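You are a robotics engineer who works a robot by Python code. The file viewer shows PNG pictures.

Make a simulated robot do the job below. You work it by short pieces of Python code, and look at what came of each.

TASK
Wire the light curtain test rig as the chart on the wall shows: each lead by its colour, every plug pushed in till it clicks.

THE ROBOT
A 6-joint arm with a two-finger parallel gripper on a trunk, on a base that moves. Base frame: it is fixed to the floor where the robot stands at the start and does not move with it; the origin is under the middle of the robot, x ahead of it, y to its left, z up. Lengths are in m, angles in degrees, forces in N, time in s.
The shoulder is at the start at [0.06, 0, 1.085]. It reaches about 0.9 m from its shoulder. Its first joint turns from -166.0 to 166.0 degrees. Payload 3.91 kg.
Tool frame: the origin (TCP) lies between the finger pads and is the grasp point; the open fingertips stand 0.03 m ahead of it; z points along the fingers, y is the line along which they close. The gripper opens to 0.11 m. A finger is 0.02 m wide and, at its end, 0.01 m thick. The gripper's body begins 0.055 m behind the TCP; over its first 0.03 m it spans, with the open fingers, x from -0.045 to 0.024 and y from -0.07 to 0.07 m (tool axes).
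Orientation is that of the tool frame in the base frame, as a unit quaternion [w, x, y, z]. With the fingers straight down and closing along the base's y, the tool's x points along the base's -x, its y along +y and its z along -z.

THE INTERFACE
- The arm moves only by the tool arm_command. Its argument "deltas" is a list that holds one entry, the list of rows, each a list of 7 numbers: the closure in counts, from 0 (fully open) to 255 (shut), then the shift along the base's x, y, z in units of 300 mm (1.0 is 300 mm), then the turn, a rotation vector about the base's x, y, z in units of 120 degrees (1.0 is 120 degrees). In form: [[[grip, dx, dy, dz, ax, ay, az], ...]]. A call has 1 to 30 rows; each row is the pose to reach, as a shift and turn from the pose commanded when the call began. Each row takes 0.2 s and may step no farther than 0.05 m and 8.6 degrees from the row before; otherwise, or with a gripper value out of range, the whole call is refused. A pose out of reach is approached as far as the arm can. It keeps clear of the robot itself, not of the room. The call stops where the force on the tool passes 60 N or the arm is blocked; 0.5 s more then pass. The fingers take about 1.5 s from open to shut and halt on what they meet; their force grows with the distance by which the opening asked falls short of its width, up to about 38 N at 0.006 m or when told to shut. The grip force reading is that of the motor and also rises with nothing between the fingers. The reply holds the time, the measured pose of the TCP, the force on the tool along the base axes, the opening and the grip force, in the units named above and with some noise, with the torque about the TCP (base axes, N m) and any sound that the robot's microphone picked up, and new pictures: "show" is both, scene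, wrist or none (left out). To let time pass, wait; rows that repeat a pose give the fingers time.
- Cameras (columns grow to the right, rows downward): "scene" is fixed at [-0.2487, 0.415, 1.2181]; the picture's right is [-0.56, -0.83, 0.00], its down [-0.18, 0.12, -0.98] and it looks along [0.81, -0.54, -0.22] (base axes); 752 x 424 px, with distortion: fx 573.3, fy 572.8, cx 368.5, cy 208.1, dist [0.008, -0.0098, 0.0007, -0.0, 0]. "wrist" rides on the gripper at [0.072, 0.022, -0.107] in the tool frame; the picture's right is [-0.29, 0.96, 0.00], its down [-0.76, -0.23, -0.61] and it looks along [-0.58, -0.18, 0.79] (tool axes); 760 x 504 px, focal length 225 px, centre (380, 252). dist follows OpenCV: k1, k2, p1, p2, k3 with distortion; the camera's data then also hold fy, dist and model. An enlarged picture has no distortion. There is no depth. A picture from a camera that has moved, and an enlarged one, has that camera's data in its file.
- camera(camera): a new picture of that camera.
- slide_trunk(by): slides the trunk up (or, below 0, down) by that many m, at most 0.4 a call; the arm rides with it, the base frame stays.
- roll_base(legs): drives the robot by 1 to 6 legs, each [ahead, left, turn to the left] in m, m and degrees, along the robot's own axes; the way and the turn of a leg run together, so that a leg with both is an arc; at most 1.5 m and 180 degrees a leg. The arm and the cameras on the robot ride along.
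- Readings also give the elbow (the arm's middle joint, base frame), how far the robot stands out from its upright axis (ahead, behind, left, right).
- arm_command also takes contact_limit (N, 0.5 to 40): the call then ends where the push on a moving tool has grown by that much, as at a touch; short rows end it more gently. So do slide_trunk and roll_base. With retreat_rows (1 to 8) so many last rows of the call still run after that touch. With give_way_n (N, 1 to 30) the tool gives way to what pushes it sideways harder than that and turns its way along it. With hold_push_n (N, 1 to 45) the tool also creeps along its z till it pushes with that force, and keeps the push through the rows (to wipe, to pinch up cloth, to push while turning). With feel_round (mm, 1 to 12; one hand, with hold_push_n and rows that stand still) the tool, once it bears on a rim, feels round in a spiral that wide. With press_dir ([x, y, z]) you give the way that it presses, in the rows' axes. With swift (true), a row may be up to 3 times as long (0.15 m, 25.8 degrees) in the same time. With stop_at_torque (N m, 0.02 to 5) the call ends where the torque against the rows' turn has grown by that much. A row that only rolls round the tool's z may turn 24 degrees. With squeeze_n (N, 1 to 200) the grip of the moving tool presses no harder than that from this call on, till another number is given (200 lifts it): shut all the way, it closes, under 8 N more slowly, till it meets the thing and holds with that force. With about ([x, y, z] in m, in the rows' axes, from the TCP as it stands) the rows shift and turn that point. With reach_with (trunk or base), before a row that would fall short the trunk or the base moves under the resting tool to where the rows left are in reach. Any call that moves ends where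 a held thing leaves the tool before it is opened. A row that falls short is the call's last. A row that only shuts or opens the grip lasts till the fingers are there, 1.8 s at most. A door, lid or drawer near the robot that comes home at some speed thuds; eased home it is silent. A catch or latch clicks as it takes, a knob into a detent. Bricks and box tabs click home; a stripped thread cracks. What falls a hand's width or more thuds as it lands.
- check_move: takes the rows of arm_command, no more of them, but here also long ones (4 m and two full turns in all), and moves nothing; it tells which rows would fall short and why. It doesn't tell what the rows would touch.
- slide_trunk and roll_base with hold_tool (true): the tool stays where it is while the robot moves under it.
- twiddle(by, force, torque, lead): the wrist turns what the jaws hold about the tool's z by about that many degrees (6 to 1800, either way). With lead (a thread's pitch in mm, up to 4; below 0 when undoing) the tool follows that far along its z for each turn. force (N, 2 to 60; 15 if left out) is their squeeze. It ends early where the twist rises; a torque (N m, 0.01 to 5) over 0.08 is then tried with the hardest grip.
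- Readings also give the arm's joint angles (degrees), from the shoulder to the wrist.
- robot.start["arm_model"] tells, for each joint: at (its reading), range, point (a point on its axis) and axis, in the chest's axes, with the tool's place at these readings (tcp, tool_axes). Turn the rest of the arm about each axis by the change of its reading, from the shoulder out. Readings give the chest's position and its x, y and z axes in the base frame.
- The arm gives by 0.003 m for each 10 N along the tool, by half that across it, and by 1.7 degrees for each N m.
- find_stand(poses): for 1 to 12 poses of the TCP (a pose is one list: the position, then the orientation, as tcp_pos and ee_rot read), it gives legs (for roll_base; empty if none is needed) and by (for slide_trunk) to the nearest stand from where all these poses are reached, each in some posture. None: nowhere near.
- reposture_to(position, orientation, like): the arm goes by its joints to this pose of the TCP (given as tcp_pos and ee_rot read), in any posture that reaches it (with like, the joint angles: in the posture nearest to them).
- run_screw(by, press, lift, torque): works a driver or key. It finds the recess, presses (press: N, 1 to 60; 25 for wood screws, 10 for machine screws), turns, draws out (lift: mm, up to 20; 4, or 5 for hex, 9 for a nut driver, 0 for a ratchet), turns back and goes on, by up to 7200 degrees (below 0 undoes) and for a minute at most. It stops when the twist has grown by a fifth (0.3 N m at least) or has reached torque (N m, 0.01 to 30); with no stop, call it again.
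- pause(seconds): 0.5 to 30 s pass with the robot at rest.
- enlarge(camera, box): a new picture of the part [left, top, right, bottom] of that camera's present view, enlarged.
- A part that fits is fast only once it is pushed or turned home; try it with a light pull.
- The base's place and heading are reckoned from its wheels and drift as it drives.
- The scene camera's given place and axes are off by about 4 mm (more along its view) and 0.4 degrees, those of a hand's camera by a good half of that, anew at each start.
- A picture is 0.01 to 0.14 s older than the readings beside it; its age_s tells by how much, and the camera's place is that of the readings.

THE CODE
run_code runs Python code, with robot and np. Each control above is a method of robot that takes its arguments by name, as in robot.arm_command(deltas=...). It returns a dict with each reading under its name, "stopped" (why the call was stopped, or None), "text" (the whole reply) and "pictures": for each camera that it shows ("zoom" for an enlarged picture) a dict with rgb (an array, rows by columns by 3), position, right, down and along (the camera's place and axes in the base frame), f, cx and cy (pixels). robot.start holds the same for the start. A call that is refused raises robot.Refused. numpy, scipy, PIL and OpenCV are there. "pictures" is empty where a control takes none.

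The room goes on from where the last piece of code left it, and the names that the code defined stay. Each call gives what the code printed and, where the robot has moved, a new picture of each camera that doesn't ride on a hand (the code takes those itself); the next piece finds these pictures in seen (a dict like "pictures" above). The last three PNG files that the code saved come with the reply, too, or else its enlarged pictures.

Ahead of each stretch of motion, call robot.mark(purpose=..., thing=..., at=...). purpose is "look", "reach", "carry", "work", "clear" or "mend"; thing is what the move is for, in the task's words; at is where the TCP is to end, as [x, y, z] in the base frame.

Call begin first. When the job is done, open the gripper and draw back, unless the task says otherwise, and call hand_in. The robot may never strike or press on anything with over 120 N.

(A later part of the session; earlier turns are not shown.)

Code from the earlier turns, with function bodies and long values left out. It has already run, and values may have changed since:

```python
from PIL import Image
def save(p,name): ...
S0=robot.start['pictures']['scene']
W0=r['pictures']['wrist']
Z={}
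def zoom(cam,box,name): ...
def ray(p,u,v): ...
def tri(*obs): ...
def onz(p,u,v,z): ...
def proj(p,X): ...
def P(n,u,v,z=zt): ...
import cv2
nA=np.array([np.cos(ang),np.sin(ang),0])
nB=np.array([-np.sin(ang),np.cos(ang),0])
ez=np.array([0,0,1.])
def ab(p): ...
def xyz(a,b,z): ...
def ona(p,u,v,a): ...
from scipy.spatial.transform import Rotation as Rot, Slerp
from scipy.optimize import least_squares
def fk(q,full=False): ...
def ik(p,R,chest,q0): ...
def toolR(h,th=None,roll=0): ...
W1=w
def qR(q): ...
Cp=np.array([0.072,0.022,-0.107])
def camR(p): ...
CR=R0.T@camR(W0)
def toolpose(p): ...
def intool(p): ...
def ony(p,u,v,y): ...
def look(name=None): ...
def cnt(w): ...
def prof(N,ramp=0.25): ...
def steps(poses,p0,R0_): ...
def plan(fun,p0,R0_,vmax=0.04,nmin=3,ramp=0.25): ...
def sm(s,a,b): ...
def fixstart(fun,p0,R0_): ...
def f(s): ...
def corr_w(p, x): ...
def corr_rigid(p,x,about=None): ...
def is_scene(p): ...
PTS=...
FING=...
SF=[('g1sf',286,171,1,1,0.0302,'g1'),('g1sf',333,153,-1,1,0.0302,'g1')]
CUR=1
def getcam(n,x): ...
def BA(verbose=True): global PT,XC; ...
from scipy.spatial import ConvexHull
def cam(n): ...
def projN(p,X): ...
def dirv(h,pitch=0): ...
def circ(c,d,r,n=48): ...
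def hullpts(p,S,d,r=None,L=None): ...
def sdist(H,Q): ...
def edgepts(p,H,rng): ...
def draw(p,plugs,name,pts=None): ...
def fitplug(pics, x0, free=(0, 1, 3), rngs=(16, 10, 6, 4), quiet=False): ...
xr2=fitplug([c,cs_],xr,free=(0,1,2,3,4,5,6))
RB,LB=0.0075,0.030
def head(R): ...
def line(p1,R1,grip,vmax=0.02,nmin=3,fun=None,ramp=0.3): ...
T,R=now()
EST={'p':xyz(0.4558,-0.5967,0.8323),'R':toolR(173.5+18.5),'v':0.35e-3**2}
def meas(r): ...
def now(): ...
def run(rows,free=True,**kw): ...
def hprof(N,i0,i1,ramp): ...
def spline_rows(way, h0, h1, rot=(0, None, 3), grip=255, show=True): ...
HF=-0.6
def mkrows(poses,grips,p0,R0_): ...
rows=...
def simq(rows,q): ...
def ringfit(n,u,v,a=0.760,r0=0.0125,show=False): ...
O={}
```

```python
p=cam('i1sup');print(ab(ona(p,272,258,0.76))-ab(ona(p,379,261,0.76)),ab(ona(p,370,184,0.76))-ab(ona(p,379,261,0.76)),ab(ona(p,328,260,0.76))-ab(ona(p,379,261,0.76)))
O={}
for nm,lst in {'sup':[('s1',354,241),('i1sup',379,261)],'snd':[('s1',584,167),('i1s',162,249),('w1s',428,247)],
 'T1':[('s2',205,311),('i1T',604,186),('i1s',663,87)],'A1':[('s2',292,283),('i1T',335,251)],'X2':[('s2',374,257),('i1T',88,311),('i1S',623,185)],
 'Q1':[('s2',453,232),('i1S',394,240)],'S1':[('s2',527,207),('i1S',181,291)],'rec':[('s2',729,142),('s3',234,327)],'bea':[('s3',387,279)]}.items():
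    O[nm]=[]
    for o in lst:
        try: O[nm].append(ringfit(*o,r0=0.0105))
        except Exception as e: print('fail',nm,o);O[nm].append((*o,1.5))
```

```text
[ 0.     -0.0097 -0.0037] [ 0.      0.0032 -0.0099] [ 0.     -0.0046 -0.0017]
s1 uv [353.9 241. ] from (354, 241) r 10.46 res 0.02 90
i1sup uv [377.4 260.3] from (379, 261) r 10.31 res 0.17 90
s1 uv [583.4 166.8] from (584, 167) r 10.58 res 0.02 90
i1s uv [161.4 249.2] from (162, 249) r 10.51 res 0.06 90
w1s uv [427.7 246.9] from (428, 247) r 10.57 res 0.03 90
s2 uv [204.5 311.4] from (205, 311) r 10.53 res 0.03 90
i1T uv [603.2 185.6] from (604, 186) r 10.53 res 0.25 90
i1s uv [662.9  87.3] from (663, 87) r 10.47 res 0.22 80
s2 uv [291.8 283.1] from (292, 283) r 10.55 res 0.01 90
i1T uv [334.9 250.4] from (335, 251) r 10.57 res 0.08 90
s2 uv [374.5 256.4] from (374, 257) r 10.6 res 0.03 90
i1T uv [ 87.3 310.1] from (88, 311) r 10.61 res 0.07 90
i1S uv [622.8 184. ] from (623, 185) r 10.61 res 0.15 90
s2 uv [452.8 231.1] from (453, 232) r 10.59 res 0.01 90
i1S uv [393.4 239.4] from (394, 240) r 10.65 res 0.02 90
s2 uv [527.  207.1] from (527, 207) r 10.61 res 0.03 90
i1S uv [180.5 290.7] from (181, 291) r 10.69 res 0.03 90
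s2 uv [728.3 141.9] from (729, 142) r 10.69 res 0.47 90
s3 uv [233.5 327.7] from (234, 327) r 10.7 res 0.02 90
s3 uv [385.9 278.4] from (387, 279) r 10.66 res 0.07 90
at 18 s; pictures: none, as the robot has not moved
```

```python
for k in O: PTS[k]=O[k]
FING+= [('g2p',244,222,1,-1,0.0302),('g2p',295,345,-1,-1,0.0302),('g2p',486,153,1,1,0.0302)]
ST={}  # station -> prior pose, sigma, stand
def station(name,pose,sig,stand=1): ST[name]=(pose[0].copy(),pose[1].copy(),sig,stand)
station('w0',toolpose(W0),0.001,0);station('w1',toolpose(W1),0.001)
station('g1',(xyz(0.4582,-0.5968,0.887),toolpose(Z['g1'])[1]),0.0005)
station('g2',(xyz(0.4558,-0.5967,0.8323),toolR(173.5+18.5)),0.0005)
station('i1',now(),0.0005)
def stof(n): return n[:2]
SOCK=['sup','snd','T1','A1','X2','Q1','S1','rec','bea']
def mkcam(n,xc,sp):
    p=Z[n]
    if is_scene(p): return corr_rigid(p,xc[6:12])
    T,R=sp[stof(n)];q=dict(p);q['position']=T+R@(Cp+xc[:3]);q['right'],q['down'],q['along']=(R@Rot.from_rotvec(xc[3:6]).as_matrix()@CR).T;return q
def BA(verbose=True):
    global XC,PT,SP
    names=list(PTS);sn=list(ST);n0=21+6*len(sn)
    X0=[PT[n] if n in PT else (tri(*[(Z[o[0]],o[1],o[2]) for o in PTS[n]])[0] if n not in SOCK else ona(Z[PTS[n][0][0]],*PTS[n][0][1:3],0.777)) for n in names]
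    x0=np.r_[XC,np.zeros(6*len(sn)),np.concatenate(X0)]
    pri=np.r_[[0.003]*3,[np.radians(0.25)]*3,[0.006]*3,[np.radians(0.4)]*3,0.0005,0.001,0.002,0.004,0.004,np.radians(0.4),0.006,0.006,np.radians(0.5)]
    pri=np.r_[pri,np.concatenate([[ST[s][2]]*3+[np.radians(0.1)]*3 for s in sn])]
    def poses(x):
        sp={}
        for i,s in enumerate(sn):
            y=x[21+6*i:27+6*i];T=ST[s][0]+y[:3];R=Rot.from_rotvec(y[3:]).as_matrix()@ST[s][1]
            if ST[s][3]!=CUR:
                o=x[15:18] if ST[s][3]==0 else x[18:21];c=np.zeros(3) if ST[s][3]==0 else np.array([0.1,-0.3,0])
                D=Rot.from_rotvec([0,0,o[2]]).as_matrix();T=c+D@(T-c)+[o[0],o[1],0];R=D@R
            sp[s]=(T,R)
        return sp
    def f(x):
        res=list(x[:n0]/pri);cams={};sp=poses(x);P_={n:x[n0+3*i:n0+3+3*i] for i,n in enumerate(names)}
        def C(n):
            if n not in cams: cams[n]=mkcam(n,x,sp)
            return cams[n]
        for n in names:
            for pn,u,v,s in PTS[n]: res+=list((proj(C(pn),P_[n])-[u,v])/s)
        def fp(sx,sy,g): return np.array([sx*(0.01+x[12]),sy*(g/2+x[13]),0.03+x[14]])
        for pn,u,v,sx,sy,g in FING:
            T,R=sp[stof(pn)];res+=list((proj(C(pn),T+R@fp(sx,sy,g))-[u,v])/2)
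        for pn,u,v,sx,sy,g,wn in SF:
            T,R=sp[stof(wn)];res+=list((proj(C(pn),T+R@fp(sx,sy,g))-[u,v])/2)
        Sx=np.array([ab(P_[k]) for k in SOCK]);co=np.polyfit(Sx[:,1],Sx[:,0],1)
        res+=list((Sx[:,0]-np.polyval(co,Sx[:,1]))/0.0003)+list((Sx[:,2]-Sx[:,2].mean())/0.0003)
        return np.array(res)
    s=least_squares(f,x0,x_scale=1e-3);XC=s.x[:21];PT={n:s.x[n0+3*i:n0+3+3*i] for i,n in enumerate(names)};SP=poses(s.x)
    sd=np.sqrt(np.diag(np.linalg.inv(s.jac.T@s.jac)))
    if verbose:
        print('wrist',XC[:3]*1e3,np.degrees(XC[3:6]),'sd',sd[:3]*1e3);print('scene',XC[6:9]*1e3,np.degrees(XC[9:12]));print('pad',XC[12:15]*1e3,'odo',XC[15:21])
        print('max res',np.abs(s.fun).max().round(1),'rms',np.sqrt((s.fun**2).mean()).round(2))
        for k in sn: print(k,ab(SP[k][0]),np.round(head(SP[k][1]),2))
        for i,n in enumerate(names):
            if n in SOCK: print(n,ab(PT[n]),(sd[n0+3*i:n0+3+3*i]*1e3).round(1))
        Sx=np.array([ab(PT[k]) for k in SOCK]);print('face heading',-np.degrees(np.polyfit(Sx[:,1],Sx[:,0],1)[0]))
BA()
def cam(n): return mkcam(n,XC,SP)
T,R=SP['i1'];S0_=T+R@np.array([-0.012,0,0.0345])
xh=fitplug([cam('i1z')],[*ab(S0_),HF],free=(0,1,2),rngs=(8,5,3))
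print('pred',ab(S0_))
draw(cam('i1z'),[(S0_,dirv(head(R)[0]))],'o1');draw(cam('i1s'),[(S0_,dirv(head(R)[0]))],'o2')
```

```text
Traceback (most recent call last):
  File "code26", line 56, in <module>
    BA()
    ~~^^
  File "code26", line 47, in BA
    s=least_squares(f,x0,x_scale=1e-3);XC=s.x[:21];PT={n:s.x[n0+3*i:n0+3+3*i] for i,n in enumerate(names)};SP=poses(s.x)
  File "code26", line 41, in f
    T,R=sp[stof(pn)];res+=list((proj(C(pn),T+R@fp(sx,sy,g))-[u,v])/2)
        ~~^^^^^^^^^^
KeyError: 'fl'
at 18 s; pictures: none, as the robot has not moved
```

```python
def stof(n): return 'w1' if n in('fl','fr') else n[:2]
BA()
def cam(n): return mkcam(n,XC,SP)
T,R=SP['i1'];S0_=T+R@np.array([-0.012,0,0.0345])
xh=fitplug([cam('i1z')],[*ab(S0_),HF],free=(0,1,2),rngs=(8,5,3))
print('pred',ab(S0_))
draw(cam('i1z'),[(S0_,dirv(head(R)[0]))],'o1');draw(cam('i1s'),[(S0_,dirv(head(R)[0]))],'o2')
```

```text
wrist [-4.3456  1.084   1.7229] [-0.0747  0.0114 -0.1864] sd [0.4345 0.2805 1.1875]
scene [-1.789  -2.1096  1.9403] [ 0.0343  0.2407 -0.3563]
pad [-0.1303  1.075  -2.1396] odo [-0.0009 -0.0019 -0.0031 -0.     -0.      0.    ]
max res 1.4 rms 0.31
w0 [ 0.1607 -0.4138  1.1334] [-18.68 -30.01  -0.01]
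w1 [ 0.1589 -0.7358  1.1324] [-18.63 -29.96   0.1 ]
g1 [ 0.4583 -0.5967  0.887 ] [172.97   0.02   0.07]
g2 [ 0.4558 -0.5967  0.8323] [173.5   0.   -0. ]
i1 [ 0.7015 -0.3344  0.8699] [-0.74  0.   -0.2 ]
snd [ 0.7588 -0.3331  0.8474] [1.2 0.6 1.3]
sup [ 0.7601 -0.2035  0.8475] [1.1 1.  1.3]
T1 [ 0.7572 -0.4826  0.8473] [1.6 0.7 1.3]
A1 [ 0.7567 -0.5324  0.8474] [1.8 1.  1.3]
X2 [ 0.7561 -0.5821  0.8473] [1.9 1.3 1.3]
Q1 [ 0.7556 -0.632   0.8473] [2.1 1.6 1.3]
S1 [ 0.7551 -0.6818  0.8473] [2.3 1.9 1.3]
rec [ 0.7536 -0.8312  0.8474] [3.  3.  1.4]
bea [ 0.7522 -0.9609  0.8474] [3.6 4.2 1.4]
face heading -0.6026774935294327
plug [ 0.7282 -0.3346  0.8476 -0.6     0.      0.0075  0.03  ] med res 0.56 62
pred [ 0.7291 -0.3349  0.846 ]
at 18 s; pictures: o1.png, o2.png
```

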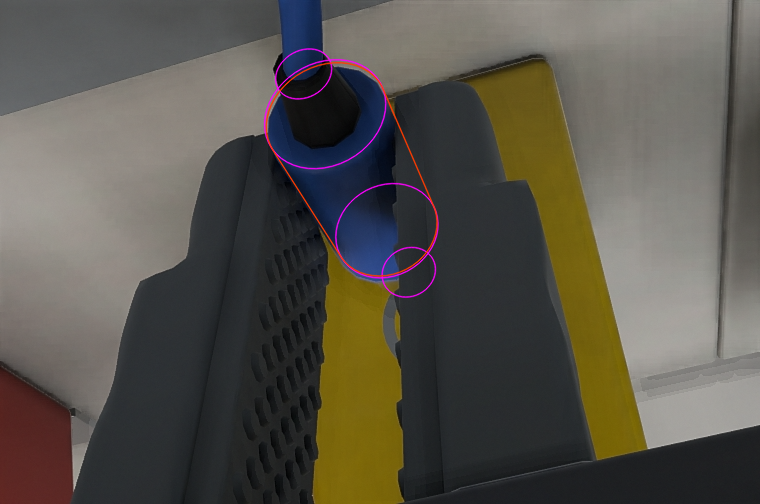

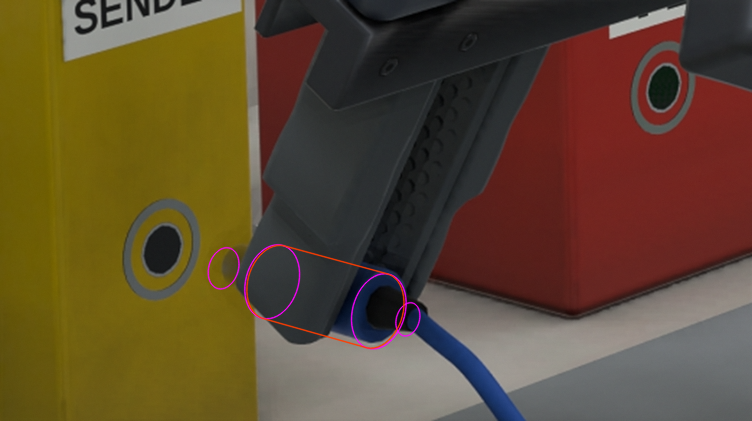

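```python
def draw(p,plugs,name,pts=None,socks=()):
    im=np.asarray(p['rgb']).copy()
    for S,d in plugs:
        for c,r_ in [(S,RB),(S-d*LB,RB),(S+d*0.0112,0.0045),(S-d*(LB+0.010),0.0033)]:
            cv2.polylines(im,[(projN(p,circ(c,d,r_))*16).astype(np.int32)],True,(255,0,255),1,cv2.LINE_AA,4)
        cv2.polylines(im,[(hullpts(p,S,d)*16).astype(np.int32)],True,(255,60,0),1,cv2.LINE_AA,4)
    for k in socks:
        for r_ in (0.0105,0.0049): cv2.polylines(im,[(projN(p,circ(PT[k],dirv(HF),r_))*16).astype(np.int32)],True,(0,255,255),1,cv2.LINE_AA,4)
    Image.fromarray(im).save(name+'.png')
xg=fitplug([cam('g1p'),cam('bl')],xr2,free=(0,1,2,3,4))
xg2=fitplug([cam('g2p'),cam('g2s')],xg,free=(0,1,2),rngs=(8,5,3))
T2,R2=SP['g2'];print('in tool',R2.T@(xyz(*xg2[:3])-T2))
xh=fitplug([cam('i1z'),cam('i1s')],[0.7282,-0.3346,0.8476,-0.74],free=(0,1,2),rngs=(6,4,3))
xh2=fitplug([cam('i1z'),cam('i1s')],xh,free=(0,1,2,3,4),rngs=(4,3))
print('in tool',R.T@(xyz(*xh[:3])-T))
pl=[(xyz(*xh[:3]),dirv(xh[3],xh[4]))]
draw(cam('i1z'),pl,'o1',socks=['snd']);draw(cam('i1s'),pl,'o2',socks=['snd'])
```

```text
plug [  0.4279  -0.5933   0.8096 173.563    0.1134   0.0075   0.03  ] med res 0.25 156
plug [  0.4295  -0.5932   0.8097 173.563    0.1134   0.0075   0.03  ] med res 0.52 131
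in tool [-0.0116 -0.0005  0.0328]
plug [ 0.7286 -0.3347  0.8472 -0.74    0.      0.0075  0.03  ] med res 0.54 94
plug [ 0.7285 -0.3348  0.8474 -0.9521  0.3486  0.0075  0.03  ] med res 0.49 95
in tool [-0.0121  0.0001  0.0331]
at 18 s; pictures: o1.png, o2.png
```

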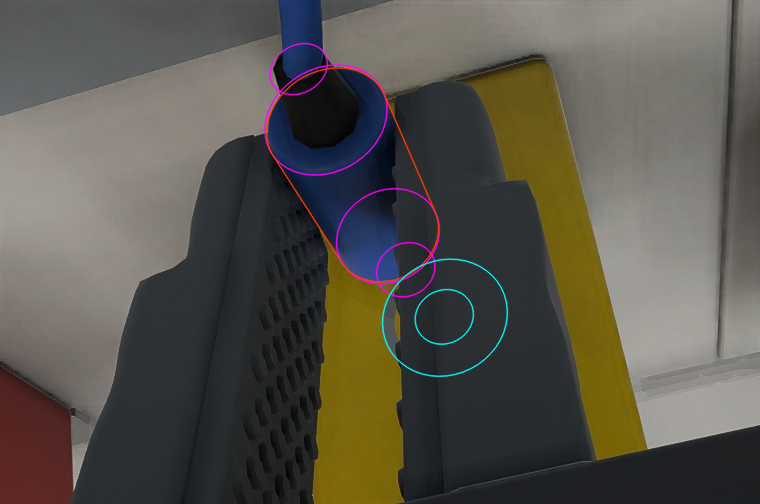

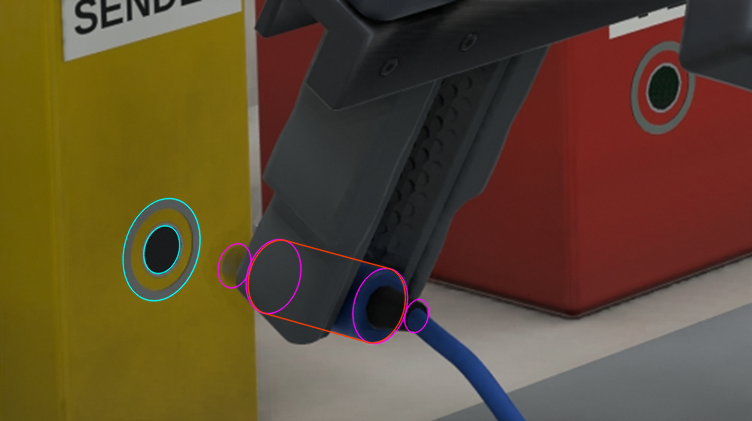

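```python
def push_rows(shift,adv,over=0.0015,dR=np.zeros(3),fine=0.0015):
    # shift: sideways correction (base vector), adv: way till the shoulder meets the face
    d=dirv(HF);a1=adv-0.015
    n1=max(3,int(np.ceil(np.hypot(a1,np.linalg.norm(shift))/0.005)))
    rows=[]
    for i in range(1,n1+1):
        s=i/n1;k=sm(s,0,1.0 if np.linalg.norm(shift)>0.004 else 0.7)
        rows.append([255.,*map(float,(shift*k+d*a1*s)/0.3),*map(float,dR*k/np.radians(120))])
    n2=int(np.ceil((0.015+over)/fine))
    for i in range(1,n2+1):
        rows.append([255.,*map(float,(shift+d*(a1+(0.015+over)*i/n2))/0.3),*map(float,dR/np.radians(120))])
    return rows
d=dirv(HF);D=PT['snd']+0.0002*nB-xyz(*xh[:3]);adv=D@d;shift=D-adv*d
print(adv,ab(shift))
EST['p']=SP['i1'][0].copy();P_before=EST['p'].copy()
robot.mark(purpose='work',thing='push blue plug into the SENDER socket',at=list(map(float,EST['p']+D)))
r=run(push_rows(shift,adv),free=False,contact_limit=14);print(r['text'])
print('went',ab(meas(r)[0]-P_before))
zoom('wrist',[320,180,440,280],'j1z')
zoom('scene',[260,232,330,272],'j1s')
```

```text
0.030208340668041227 [0.     0.0022 0.0001]
t 21.8 stop None | est [ 0.7332 -0.3326  0.87  ] meas-pred mm [-4.1 -0.5 -0.3] hd [-0.89 -0.64 -0.29] F [-11.1   0.5   2.7] gap 0.0138 37.8 q [-19.9, 64.8, 0.0, 60.3, -2.9, 25.5, 4.3] []
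time_s: 21.8
tcp_pos: [0.7965, -0.0842, 0.8695]
ee_rot: [0.251, -0.148, 0.956, 0.036]
wrist_force: [-10.7, -3.1, 2.7]
torque: [-0.04, 0.17, 0.01]
finger_gap: 0.0138
finger_force: 37.8
joint angles: [-19.9, 64.8, 0.0, 60.3, -2.9, 25.5, 4.3]
elbow: [0.4607, -0.2013, 1.2679]
joints allow a turn about the tool's z of: [170.0, -170.0]
trunk travel left (down, up): [-0.525, 0.065]
robot x, y, heading: [0.0991, -0.3057, -0.5]
stands out: [0.723, 0.296, 0.296, 0.296]
chest position: [0.1, -0.3056, 1.0853]
chest axes: [[1.0, -0.0047, -0.0002], [0.0047, 1.0, -0.0007], [0.0002, 0.0007, 1.0]]
went [ 0.0276  0.0013 -0.0002]
j1z {'position': array([ 0.6813, -0.0987,  0.9277]), 'right': array([-0.049 ,  0.9894,  0.137 ]), 'down': array([ 0.416 , -0.1045,  0.9033]), 'along': array([ 0.908 ,  0.1012, -0.4065]), 'f': 1133.6, 'cx': 380.0, 'cy': 362.9, 'age_s': 0.08} (504, 760, 3)
j1s {'position': array([-0.2487,  0.415 ,  1.2181]), 'right': array([-0.5553, -0.8317,  0.    ]), 'down': array([-0.1837,  0.1227, -0.9753]), 'along': array([ 0.8111, -0.5416, -0.2209]), 'f': 6023.6, 'cx': 1147.6, 'cy': -251.4, 'age_s': 0.098} (421, 752, 3)
at 22 s; pictures: scene, j1z.png, j1s.png
```

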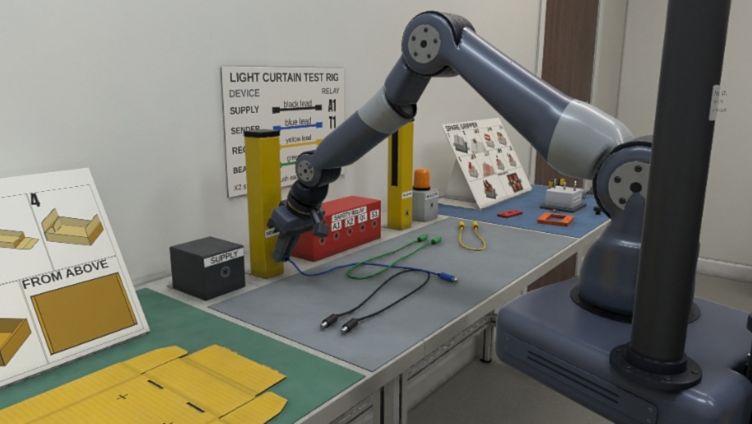

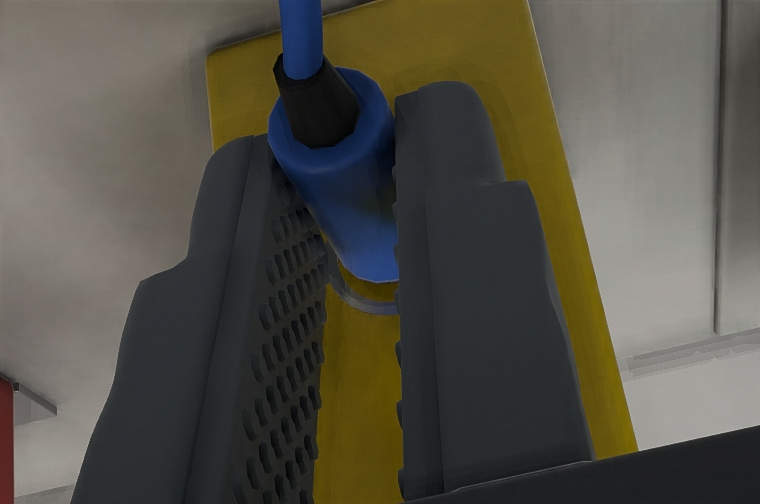

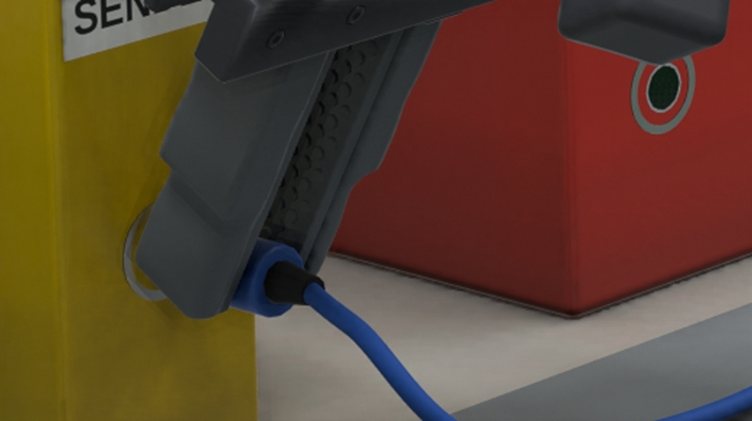

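```python
Tm,Rm=meas(r);SP['j1']=(Tm,Rm)
xj=fitplug([cam('j1s')],[0.7565,-0.3329,0.8473,-0.74],free=(0,2),rngs=(6,4,3))
draw(cam('j1s'),[(xyz(*xj[:3]),dirv(xj[3]))],'o2',socks=['snd'])
print('gap mm',(ab(PT['snd'])[0]-xj[0])*1e3)
def axial(dists,grip=255.,z=0):
    d=dirv(HF);return [[grip,*map(float,(d*x+ez*z*x)/0.3),0.,0.,0.] for x in dists]
r=run(axial([0.001,0.002,0.003,0.004,0.004,0.004]),free=False,contact_limit=16);print(r['text'])
zoom('scene',[260,232,330,272],'k1s')
xj=fitplug([cam('k1s')],xj,free=(0,2),rngs=(6,4,3));print('gap mm',(ab(PT['snd'])[0]-xj[0])*1e3)
zoom('wrist',[320,180,440,280],'k1z')
```

```text
plug [ 0.7549 -0.3329  0.8475 -0.74    0.      0.0075  0.03  ] med res 0.57 33
gap mm 3.8728950843980314
t 23.1 stop None | est [ 0.7372 -0.3326  0.87  ] meas-pred mm [-3.2 -0.3 -0.2] hd [-0.91 -0.64 -0.22] F [-9.6  0.1  0.1] gap 0.0138 38.0 q [-19.9, 65.3, 0.0, 59.2, -2.7, 26.2, 4.1] ['heard: snap']
time_s: 23.1
tcp_pos: [0.8017, -0.083, 0.8688]
ee_rot: [0.251, -0.148, 0.956, 0.036]
wrist_force: [-9.4, -2.4, 0.1]
mean force: [-9.1, -2.91, 0.13]
torque: [-0.07, 0.21, 0.05]
finger_gap: 0.0138
finger_force: 38.0
joint angles: [-19.9, 65.3, 0.0, 59.2, -2.7, 26.2, 4.1]
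elbow: [0.4605, -0.2012, 1.2624]
joints allow a turn about the tool's z of: [170.0, -170.0]
trunk travel left (down, up): [-0.525, 0.065]
robot x, y, heading: [0.0992, -0.3056, -0.5]
stands out: [0.727, 0.296, 0.296, 0.296]
chest position: [0.1004, -0.3055, 1.0852]
chest axes: [[1.0, -0.0047, -0.0005], [0.0047, 1.0, -0.0008], [0.0005, 0.0008, 1.0]]
heard: snap
k1s {'position': array([-0.2487,  0.415 ,  1.2181]), 'right': array([-0.5553, -0.8317,  0.    ]), 'down': array([-0.1837,  0.1227, -0.9753]), 'along': array([ 0.8111, -0.5416, -0.2209]), 'f': 6023.6, 'cx': 1147.6, 'cy': -251.4, 'age_s': 0.084} (421, 752, 3)
plug [ 0.7532 -0.3329  0.8475 -0.74    0.      0.0075  0.03  ] med res 0.5 32
gap mm 5.6309328138037795
k1z {'position': array([ 0.6853, -0.0965,  0.9288]), 'right': array([-0.0482,  0.989 ,  0.1393]), 'down': array([ 0.4169, -0.1068,  0.9027]), 'along': array([ 0.9077,  0.1017, -0.4072]), 'f': 1133.6, 'cx': 380.0, 'cy': 362.9, 'age_s': 0.099} (504, 760, 3)
at 23 s; pictures: scene, o2.png, k1s.png, k1z.png
```

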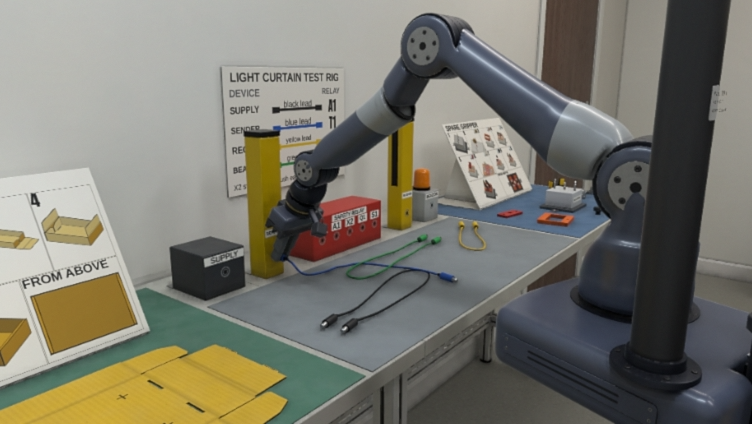

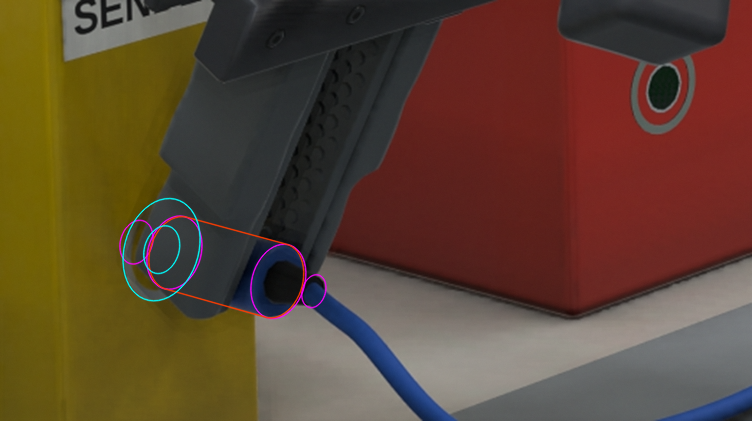

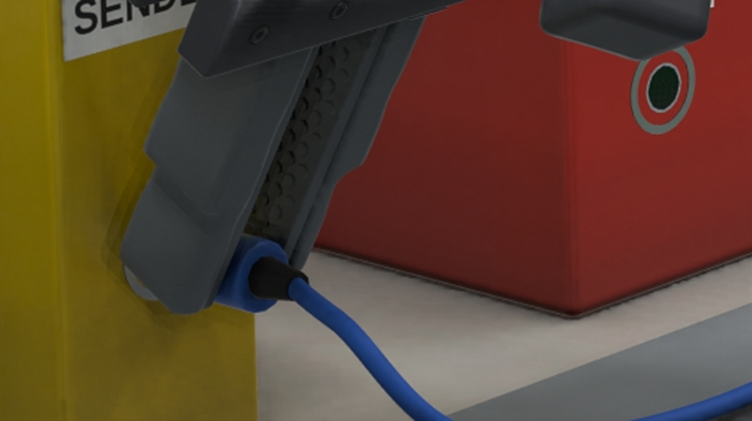

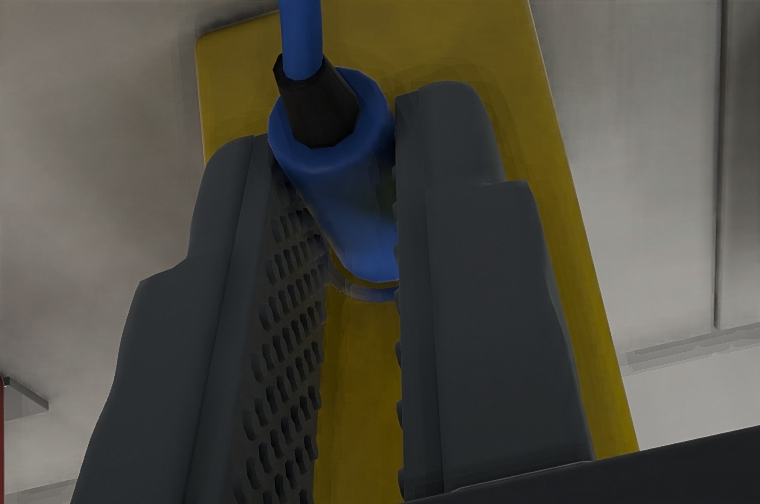

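```python
robot.mark(purpose='work',thing='light pull on blue plug in SENDER',at=list(map(float,EST['p']-0.005*dirv(HF))))
r=run(axial([-0.0025,-0.0048,-0.0048,-0.0048]),free=False)
zoom('scene',[260,232,330,272],'k2s')
zoom('scene',[330,235,480,320],'k2t')
zoom('scene',[420,258,480,292],'k2b')
```

```text
t 24.0 stop None | est [ 0.7324 -0.3326  0.87  ] meas-pred mm [ 0.9 -0.5 -0.9] hd [-0.78 -0.11 -0.27] F [-1.5 -0.3  0.1] gap 0.0138 38.3 q [-19.9, 65.1, 0.0, 59.9, -2.8, 25.1, 4.1] []
k2s {'position': array([-0.2487,  0.415 ,  1.2181]), 'right': array([-0.5553, -0.8317,  0.    ]), 'down': array([-0.1837,  0.1227, -0.9753]), 'along': array([ 0.8111, -0.5416, -0.2209]), 'f': 6023.6, 'cx': 1147.6, 'cy': -251.4, 'age_s': 0.086} (421, 752, 3)
k2t {'position': array([-0.2487,  0.415 ,  1.2181]), 'right': array([-0.5553, -0.8317,  0.    ]), 'down': array([-0.1837,  0.1227, -0.9753]), 'along': array([ 0.8111, -0.5416, -0.2209]), 'f': 2837.0, 'cx': 195.3, 'cy': -133.1, 'age_s': 0.086} (421, 752, 3)
k2b {'position': array([-0.2487,  0.415 ,  1.2181]), 'right': array([-0.5553, -0.8317,  0.    ]), 'down': array([-0.1837,  0.1227, -0.9753]), 'along': array([ 0.8111, -0.5416, -0.2209]), 'f': 7085.7, 'cx': -630.9, 'cy': -616.8, 'age_s': 0.086} (421, 752, 3)
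at 24 s; pictures: scene, k2s.png, k2t.png, k2b.png
```

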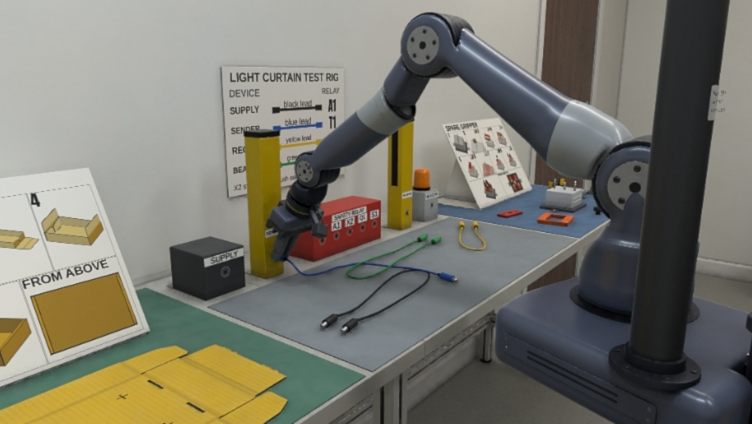

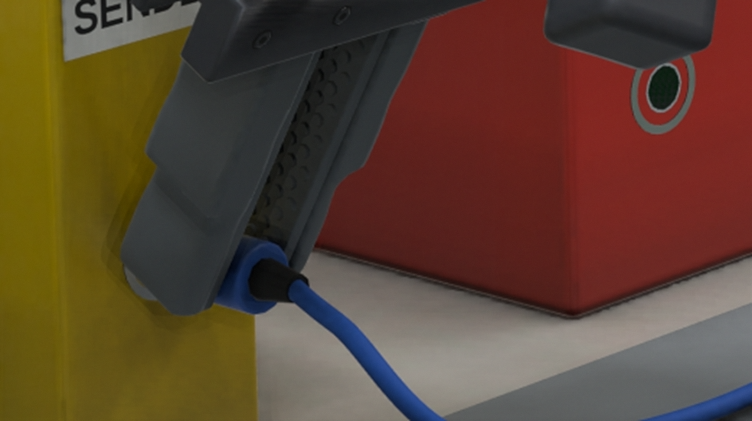

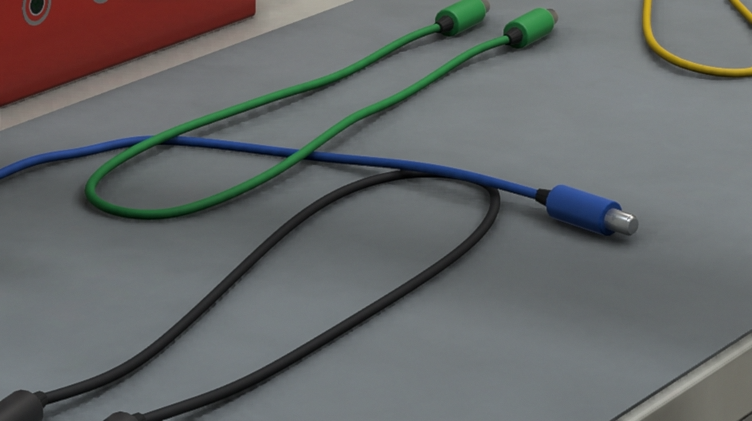

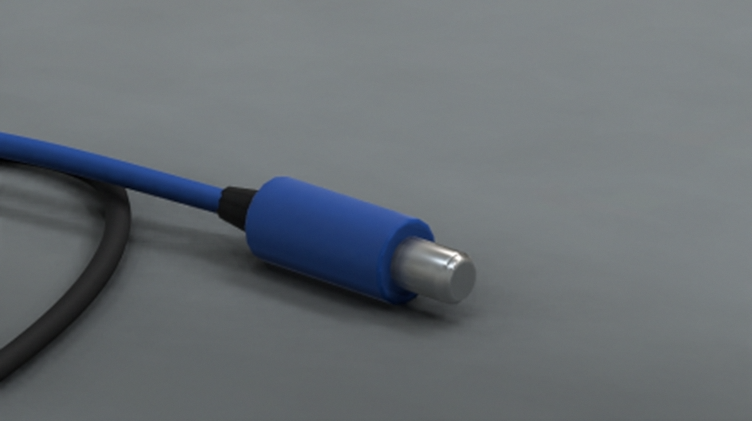

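```python
r=run(axial([-0.0025,-0.0025,-0.0025]),free=False)
zoom('scene',[260,232,330,272],'k3s')
c=cam('k2b')
print(ab(onz(c,461,280,0.8097)),ab(onz(c,225,203,0.8097)),ab(onz(c,225,203,0.814)))
S=onz(c,410,261,0.8097);E=onz(c,225,203,0.813);v=ab(S-E);h=np.degrees(np.arctan2(v[1],v[0]))%360;print(h,np.linalg.norm(v))
xb=fitplug([c],[*ab(S),h,-4],free=(0,1,3,4),rngs=(10,6,4))
draw(c,[(xyz(*xb[:3]),dirv(xb[3],xb[4]))],'o1')
```

```text
t 24.7 stop None | est [ 0.7299 -0.3325  0.87  ] meas-pred mm [ 2.7 -1.  -1. ] hd [-0.83  0.36 -0.31] F [ 6.1 -0.2 -0.8] gap 0.0138 37.7 q [-19.9, 64.8, 0.0, 60.6, -3.1, 24.2, 4.5] []
k3s {'position': array([-0.2487,  0.415 ,  1.2181]), 'right': array([-0.5553, -0.8317,  0.    ]), 'down': array([-0.1837,  0.1227, -0.9753]), 'along': array([ 0.8111, -0.5416, -0.2209]), 'f': 6023.6, 'cx': 1147.6, 'cy': -251.4, 'age_s': 0.087} (421, 752, 3)
[ 0.4268 -0.5268  0.8097] [ 0.4774 -0.5356  0.8097] [ 0.4713 -0.5251  0.814 ]
183.465750083546 0.03494292276516832
plug [  0.4377  -0.5287   0.8097 170.0802  -0.2691   0.0075   0.03  ] med res 0.05 81
at 25 s; pictures: scene, k3s.png, o1.png
```

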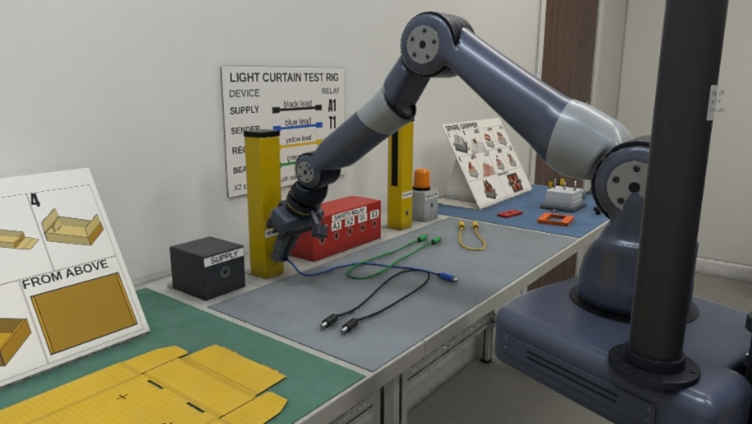

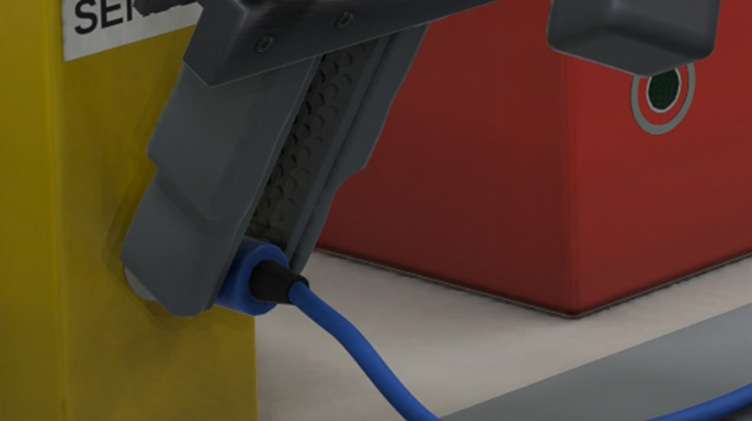

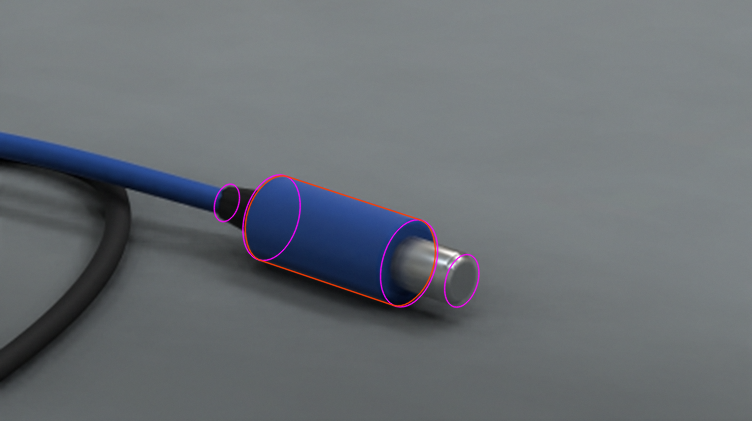

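```python
GO=cnt(0.030)
hg=174.0
g=xyz(*xb[:3])-dirv(xb[3])*0.029;G=ab(g)
rows=[[GO,0,0,0,0,0,0]]+spline_rows([(3,0.718,-0.333,0.892),(8,0.665,-0.36,0.93),(20,0.505,-0.505,0.92),(29,G[0],G[1],0.872)],HF,hg-360,rot=(2,29,3),grip=GO)
print(robot.check_move(deltas=[rows])['text']);print(simq(rows,[-20,65,60,-3,24,4])[[5,10,15,20,25,29]].round(0))
```

```text
steps [0.02  7.451] zmin 0.872 amax 0.7284
every row is in reach
[[-22.  58.  68. -20.  28.  34.   0.]
 [-23.  52.  74. -38.  44.  82.   0.]
 [-18.  50.  77. -36.  59. 110.   0.]
 [-10.  53.  75. -28.  70. 132.   0.]
 [ -1.  59.  69. -16.  78. 154.   0.]
 [  3.  62.  66.  -8.  81. 168.   0.]]
at 25 s; pictures: scene
```

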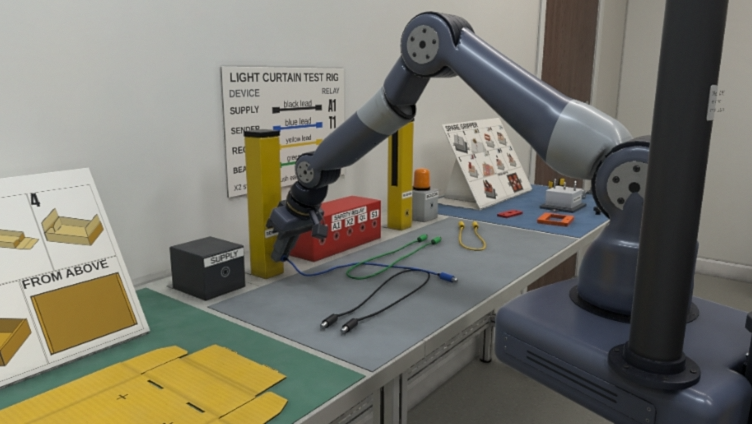

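```python
def release(thing):
    robot.mark(purpose='clear',thing=thing,at=list(map(float,EST['p'])))
    return run([[GO,0,0,0,0,0,0]])
def snap(st,box=None):
    # wrist picture(s) at a standing place, tied to the filtered pose
    look(st);station(st,now(),0.0005,CUR);SP[st]=now()
def zoomat(camn,X,half,name):
    base=cam_scene if camn=='scene' else cam(name[:2])
    u,v=proj(base,X);w,h=(752,424) if camn=='scene' else (760,504)
    hw=half;hh=half*h/w;u=np.clip(u,hw,w-hw);v=np.clip(v,hh,h-hh)
    r=robot.enlarge(camera=camn,box=[int(round(t)) for t in (u-hw,v-hh,u+hw,v+hh)]);Z[name]=r['pictures']['zoom'];save(Z[name],name+'.png')
Z['S0']=S0;cam_scene=cam('S0')
release('blue plug in SENDER')
hg=172.0
robot.mark(purpose='reach',thing='second blue lead plug',at=list(map(float,xyz(G[0],G[1],0.832))))
rows=spline_rows([(3,0.718,-0.333,0.892),(8,0.665,-0.36,0.93),(20,0.505,-0.505,0.92),(28,G[0],G[1],0.872)],HF,hg-360,rot=(1,28,3),grip=GO)
r=run(rows)
snap('h1');zoomat('wrist',xyz(*xb[:3])-dirv(xb[3])*0.015,60,'h1p')
xb2=fitplug([cam('h1p')],xb,free=(0,1,3));xb3=fitplug([cam('h1p'),cam('k2b')],xb2,free=(0,1,2,3,4))
draw(cam('h1p'),[(xyz(*xb2[:3]),dirv(xb2[3]))],'o1')
zoomat('scene',PT['snd']-0.015*nA,35,'h1s')
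```

```text
t 25.7 stop None | est [ 0.731  -0.3324  0.8696] meas-pred mm [ 2.7  0.4 -0.9] hd [-0.84  0.26 -0.34] F [-0.  -0.3 -0.1] gap 0.0306 0.0 q [-20.0, 65.0, 0.0, 60.3, -3.3, 24.5, 4.6] []
steps [0.02  7.529] zmin 0.872 amax 0.7293
t 32.4 stop None | est [ 0.4658 -0.5344  0.8722] meas-pred mm [-0.7 -1.1  0.3] hd [172.32  -0.01   0.2 ] F [-1.   0.2  0.2] gap 0.0306 0.0 q [3.1, 61.9, 0.0, 66.5, -7.2, 80.8, 168.9] []
plug [  0.4404  -0.5285   0.8097 169.0288  -0.2691   0.0075   0.03  ] med res 1.01 81
plug [  0.4405  -0.5287   0.8099 169.3609   0.0422   0.0075   0.03  ] med res 0.57 145
at 32 s; pictures: scene, h1p.png, o1.png, h1s.png
```

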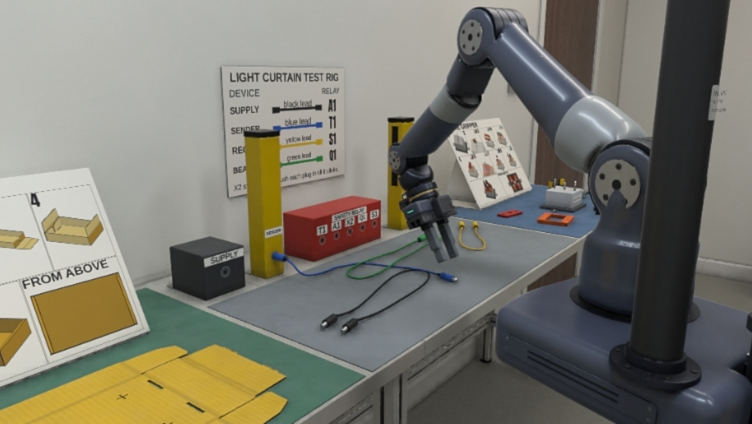

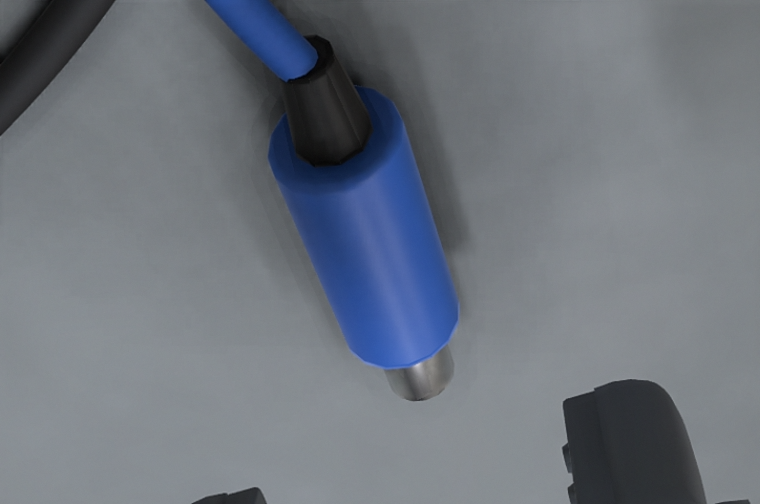

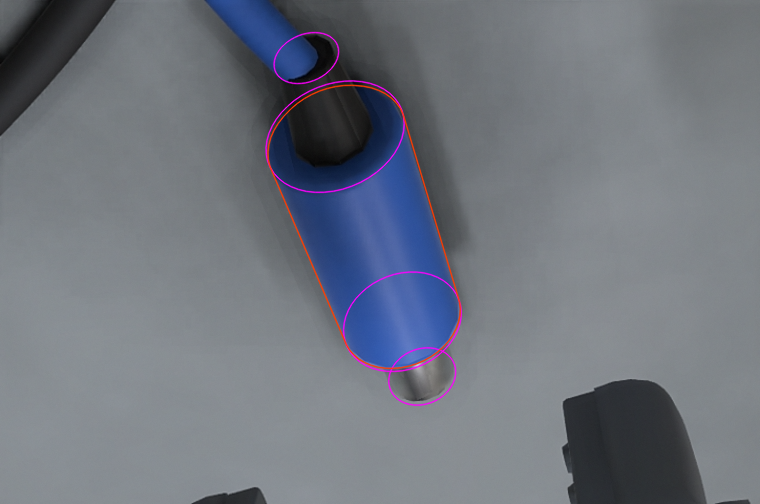

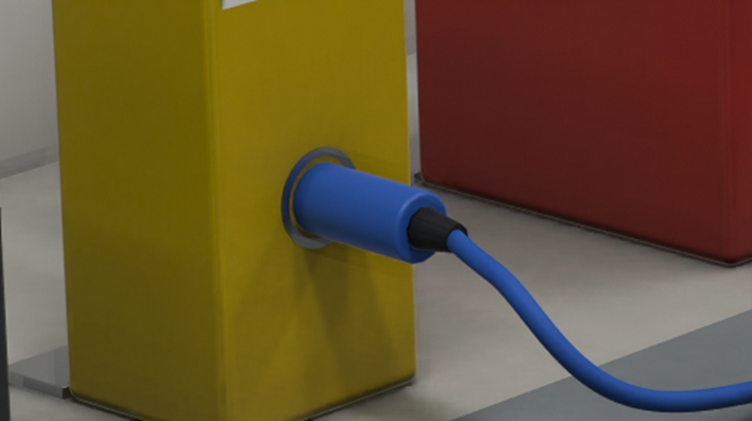

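```python
def grasp(x,thing,hg=None,back=0.029):
    hg=x[3] if hg is None else hg
    g=xyz(*x[:3])-dirv(x[3])*back;g[2]=x[2]+0.0226
    robot.mark(purpose='reach',thing=thing,at=list(map(float,g)))
    rows=line(g,toolR(hg+18.5),GO,vmax=0.013,fun='down')
    rows+= [rows[-1],[255.]+rows[-1][1:]]
    return run(rows)
r=grasp(xb2,'second blue lead plug',hg=171.5)
snap('h2');zoom('wrist',[320,180,440,280],'h2z');zoomat('scene',EST['p']-0.02*ez,35,'h2s')
T,R=now();Sh=T+R@np.array([-0.0135,0,0.0337])
x_=fitplug([cam('h2z')],[*ab(Sh),head(R)[0]],free=(0,1,2),rngs=(10,6,3));print(R.T@(xyz(*x_[:3])-T))
draw(cam('h2z'),[(xyz(*x_[:3]),dirv(x_[3]))],'o1')
```

```text
t 34.0 stop None | est [ 0.4686 -0.5339  0.8323] meas-pred mm [-0.7  0.3  0.1] hd [171.48  -0.13   0.05] F [-0.1  0.  -0.2] gap 0.0136 38.1 q [3.1, 66.6, 0.0, 64.9, -6.7, 77.6, 169.9] []
h2z {'position': array([ 0.7315, -0.3583,  0.8892]), 'right': array([-0.0817, -0.9862,  0.1439]), 'down': array([-0.3915,  0.1645,  0.9054]), 'along': array([-0.9165,  0.0176, -0.3995]), 'f': 1133.6, 'cx': 380.0, 'cy': 362.9, 'age_s': 0.084} (504, 760, 3)
plug [  0.4383  -0.5294   0.8089 171.4882   0.       0.0075   0.03  ] med res 0.42 57
[-0.0149  0.0001  0.0356]
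at 34 s; pictures: scene, h2z.png, h2s.png, o1.png
```

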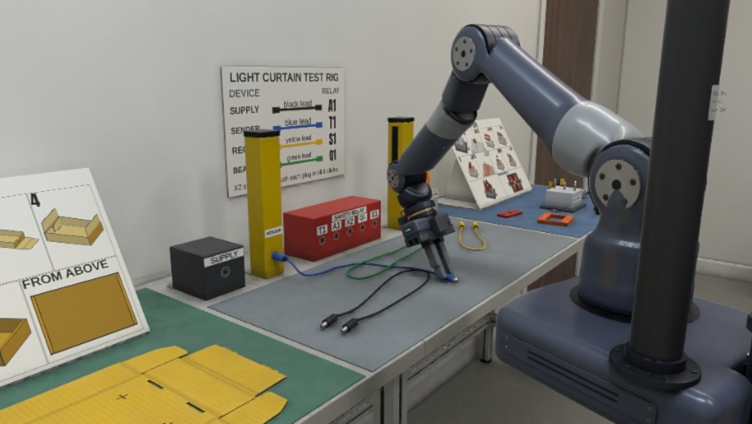

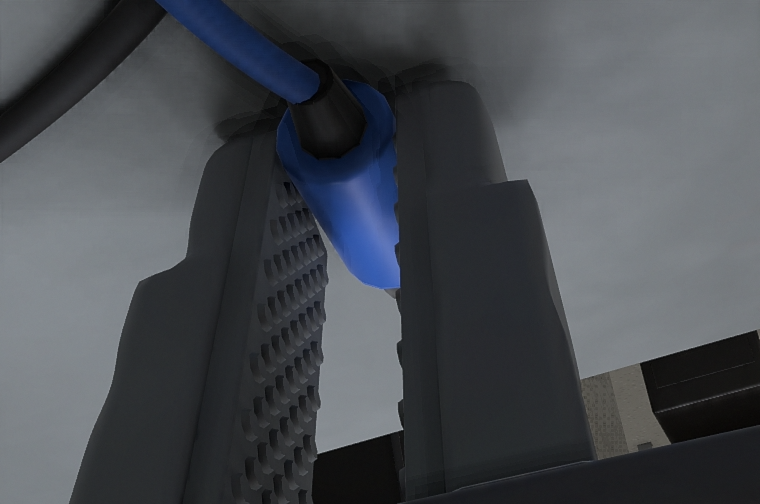

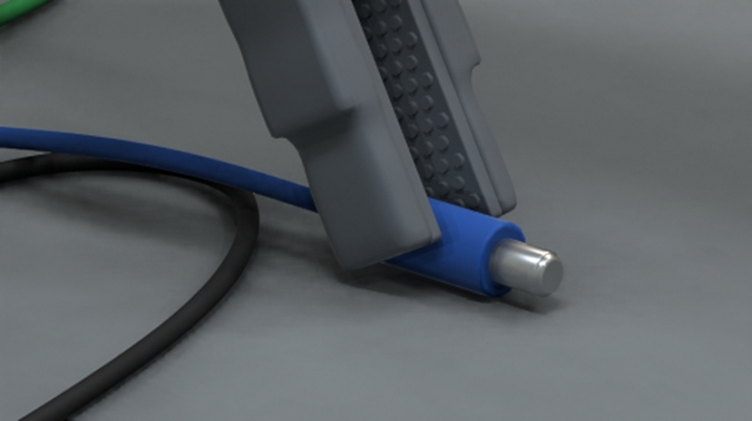

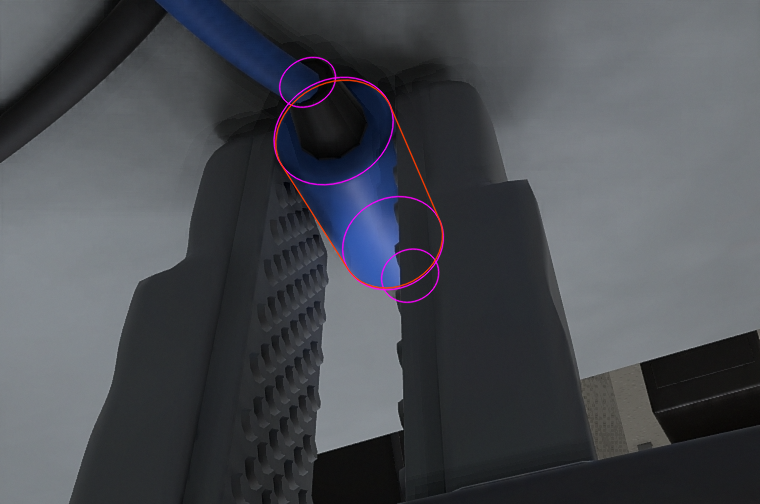

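```python
def prepos(k,fw=0.030,gap=0.030):
    return ab(PT[k]-dirv(HF)*(fw+gap)+ez*0.0228)
Pp=prepos('T1');print(Pp)
robot.mark(purpose='carry',thing='blue lead plug to relay socket T1',at=list(map(float,xyz(*Pp))))
rows=spline_rows([(4,0.472,-0.54,0.866),(10,0.51,-0.568,0.905),(16,0.585,-0.575,0.912),(22,0.655,-0.528,0.895),(28,*Pp)],171.5,360+HF,rot=(0,27,3))
t=robot.check_move(deltas=[rows])['text'];print(t)
if t.startswith('every'):
    r=run(rows);snap('m1');zoom('wrist',[320,180,440,280],'m1z');zoomat('scene',PT['T1']-0.02*nA,35,'m1s');save(Z['m1'],'m1.png')
```

```text
[ 0.6972 -0.482   0.8701]
steps [0.016 7.558] zmin 0.8356 amax 0.6972
every row is in reach
t 39.9 stop None | est [ 0.6978 -0.4824  0.8705] meas-pred mm [ 0.9 -0.7  0.5] hd [-0.81 -0.26 -0.01] F [-0.   0.2 -0.6] gap 0.0135 37.9 q [-4.4, 62.8, 0.0, 64.8, 16.6, 24.2, -27.1] []
m1z {'position': array([ 0.6993, -0.2501,  0.9287]), 'right': array([-0.0506,  0.9883,  0.1433]), 'down': array([ 0.4124, -0.11  ,  0.9043]), 'along': array([ 0.9096,  0.1049, -0.4021]), 'f': 1133.6, 'cx': 380.0, 'cy': 362.9, 'age_s': 0.093} (504, 760, 3)
at 40 s; pictures: scene, m1z.png, m1s.png, m1.png
```

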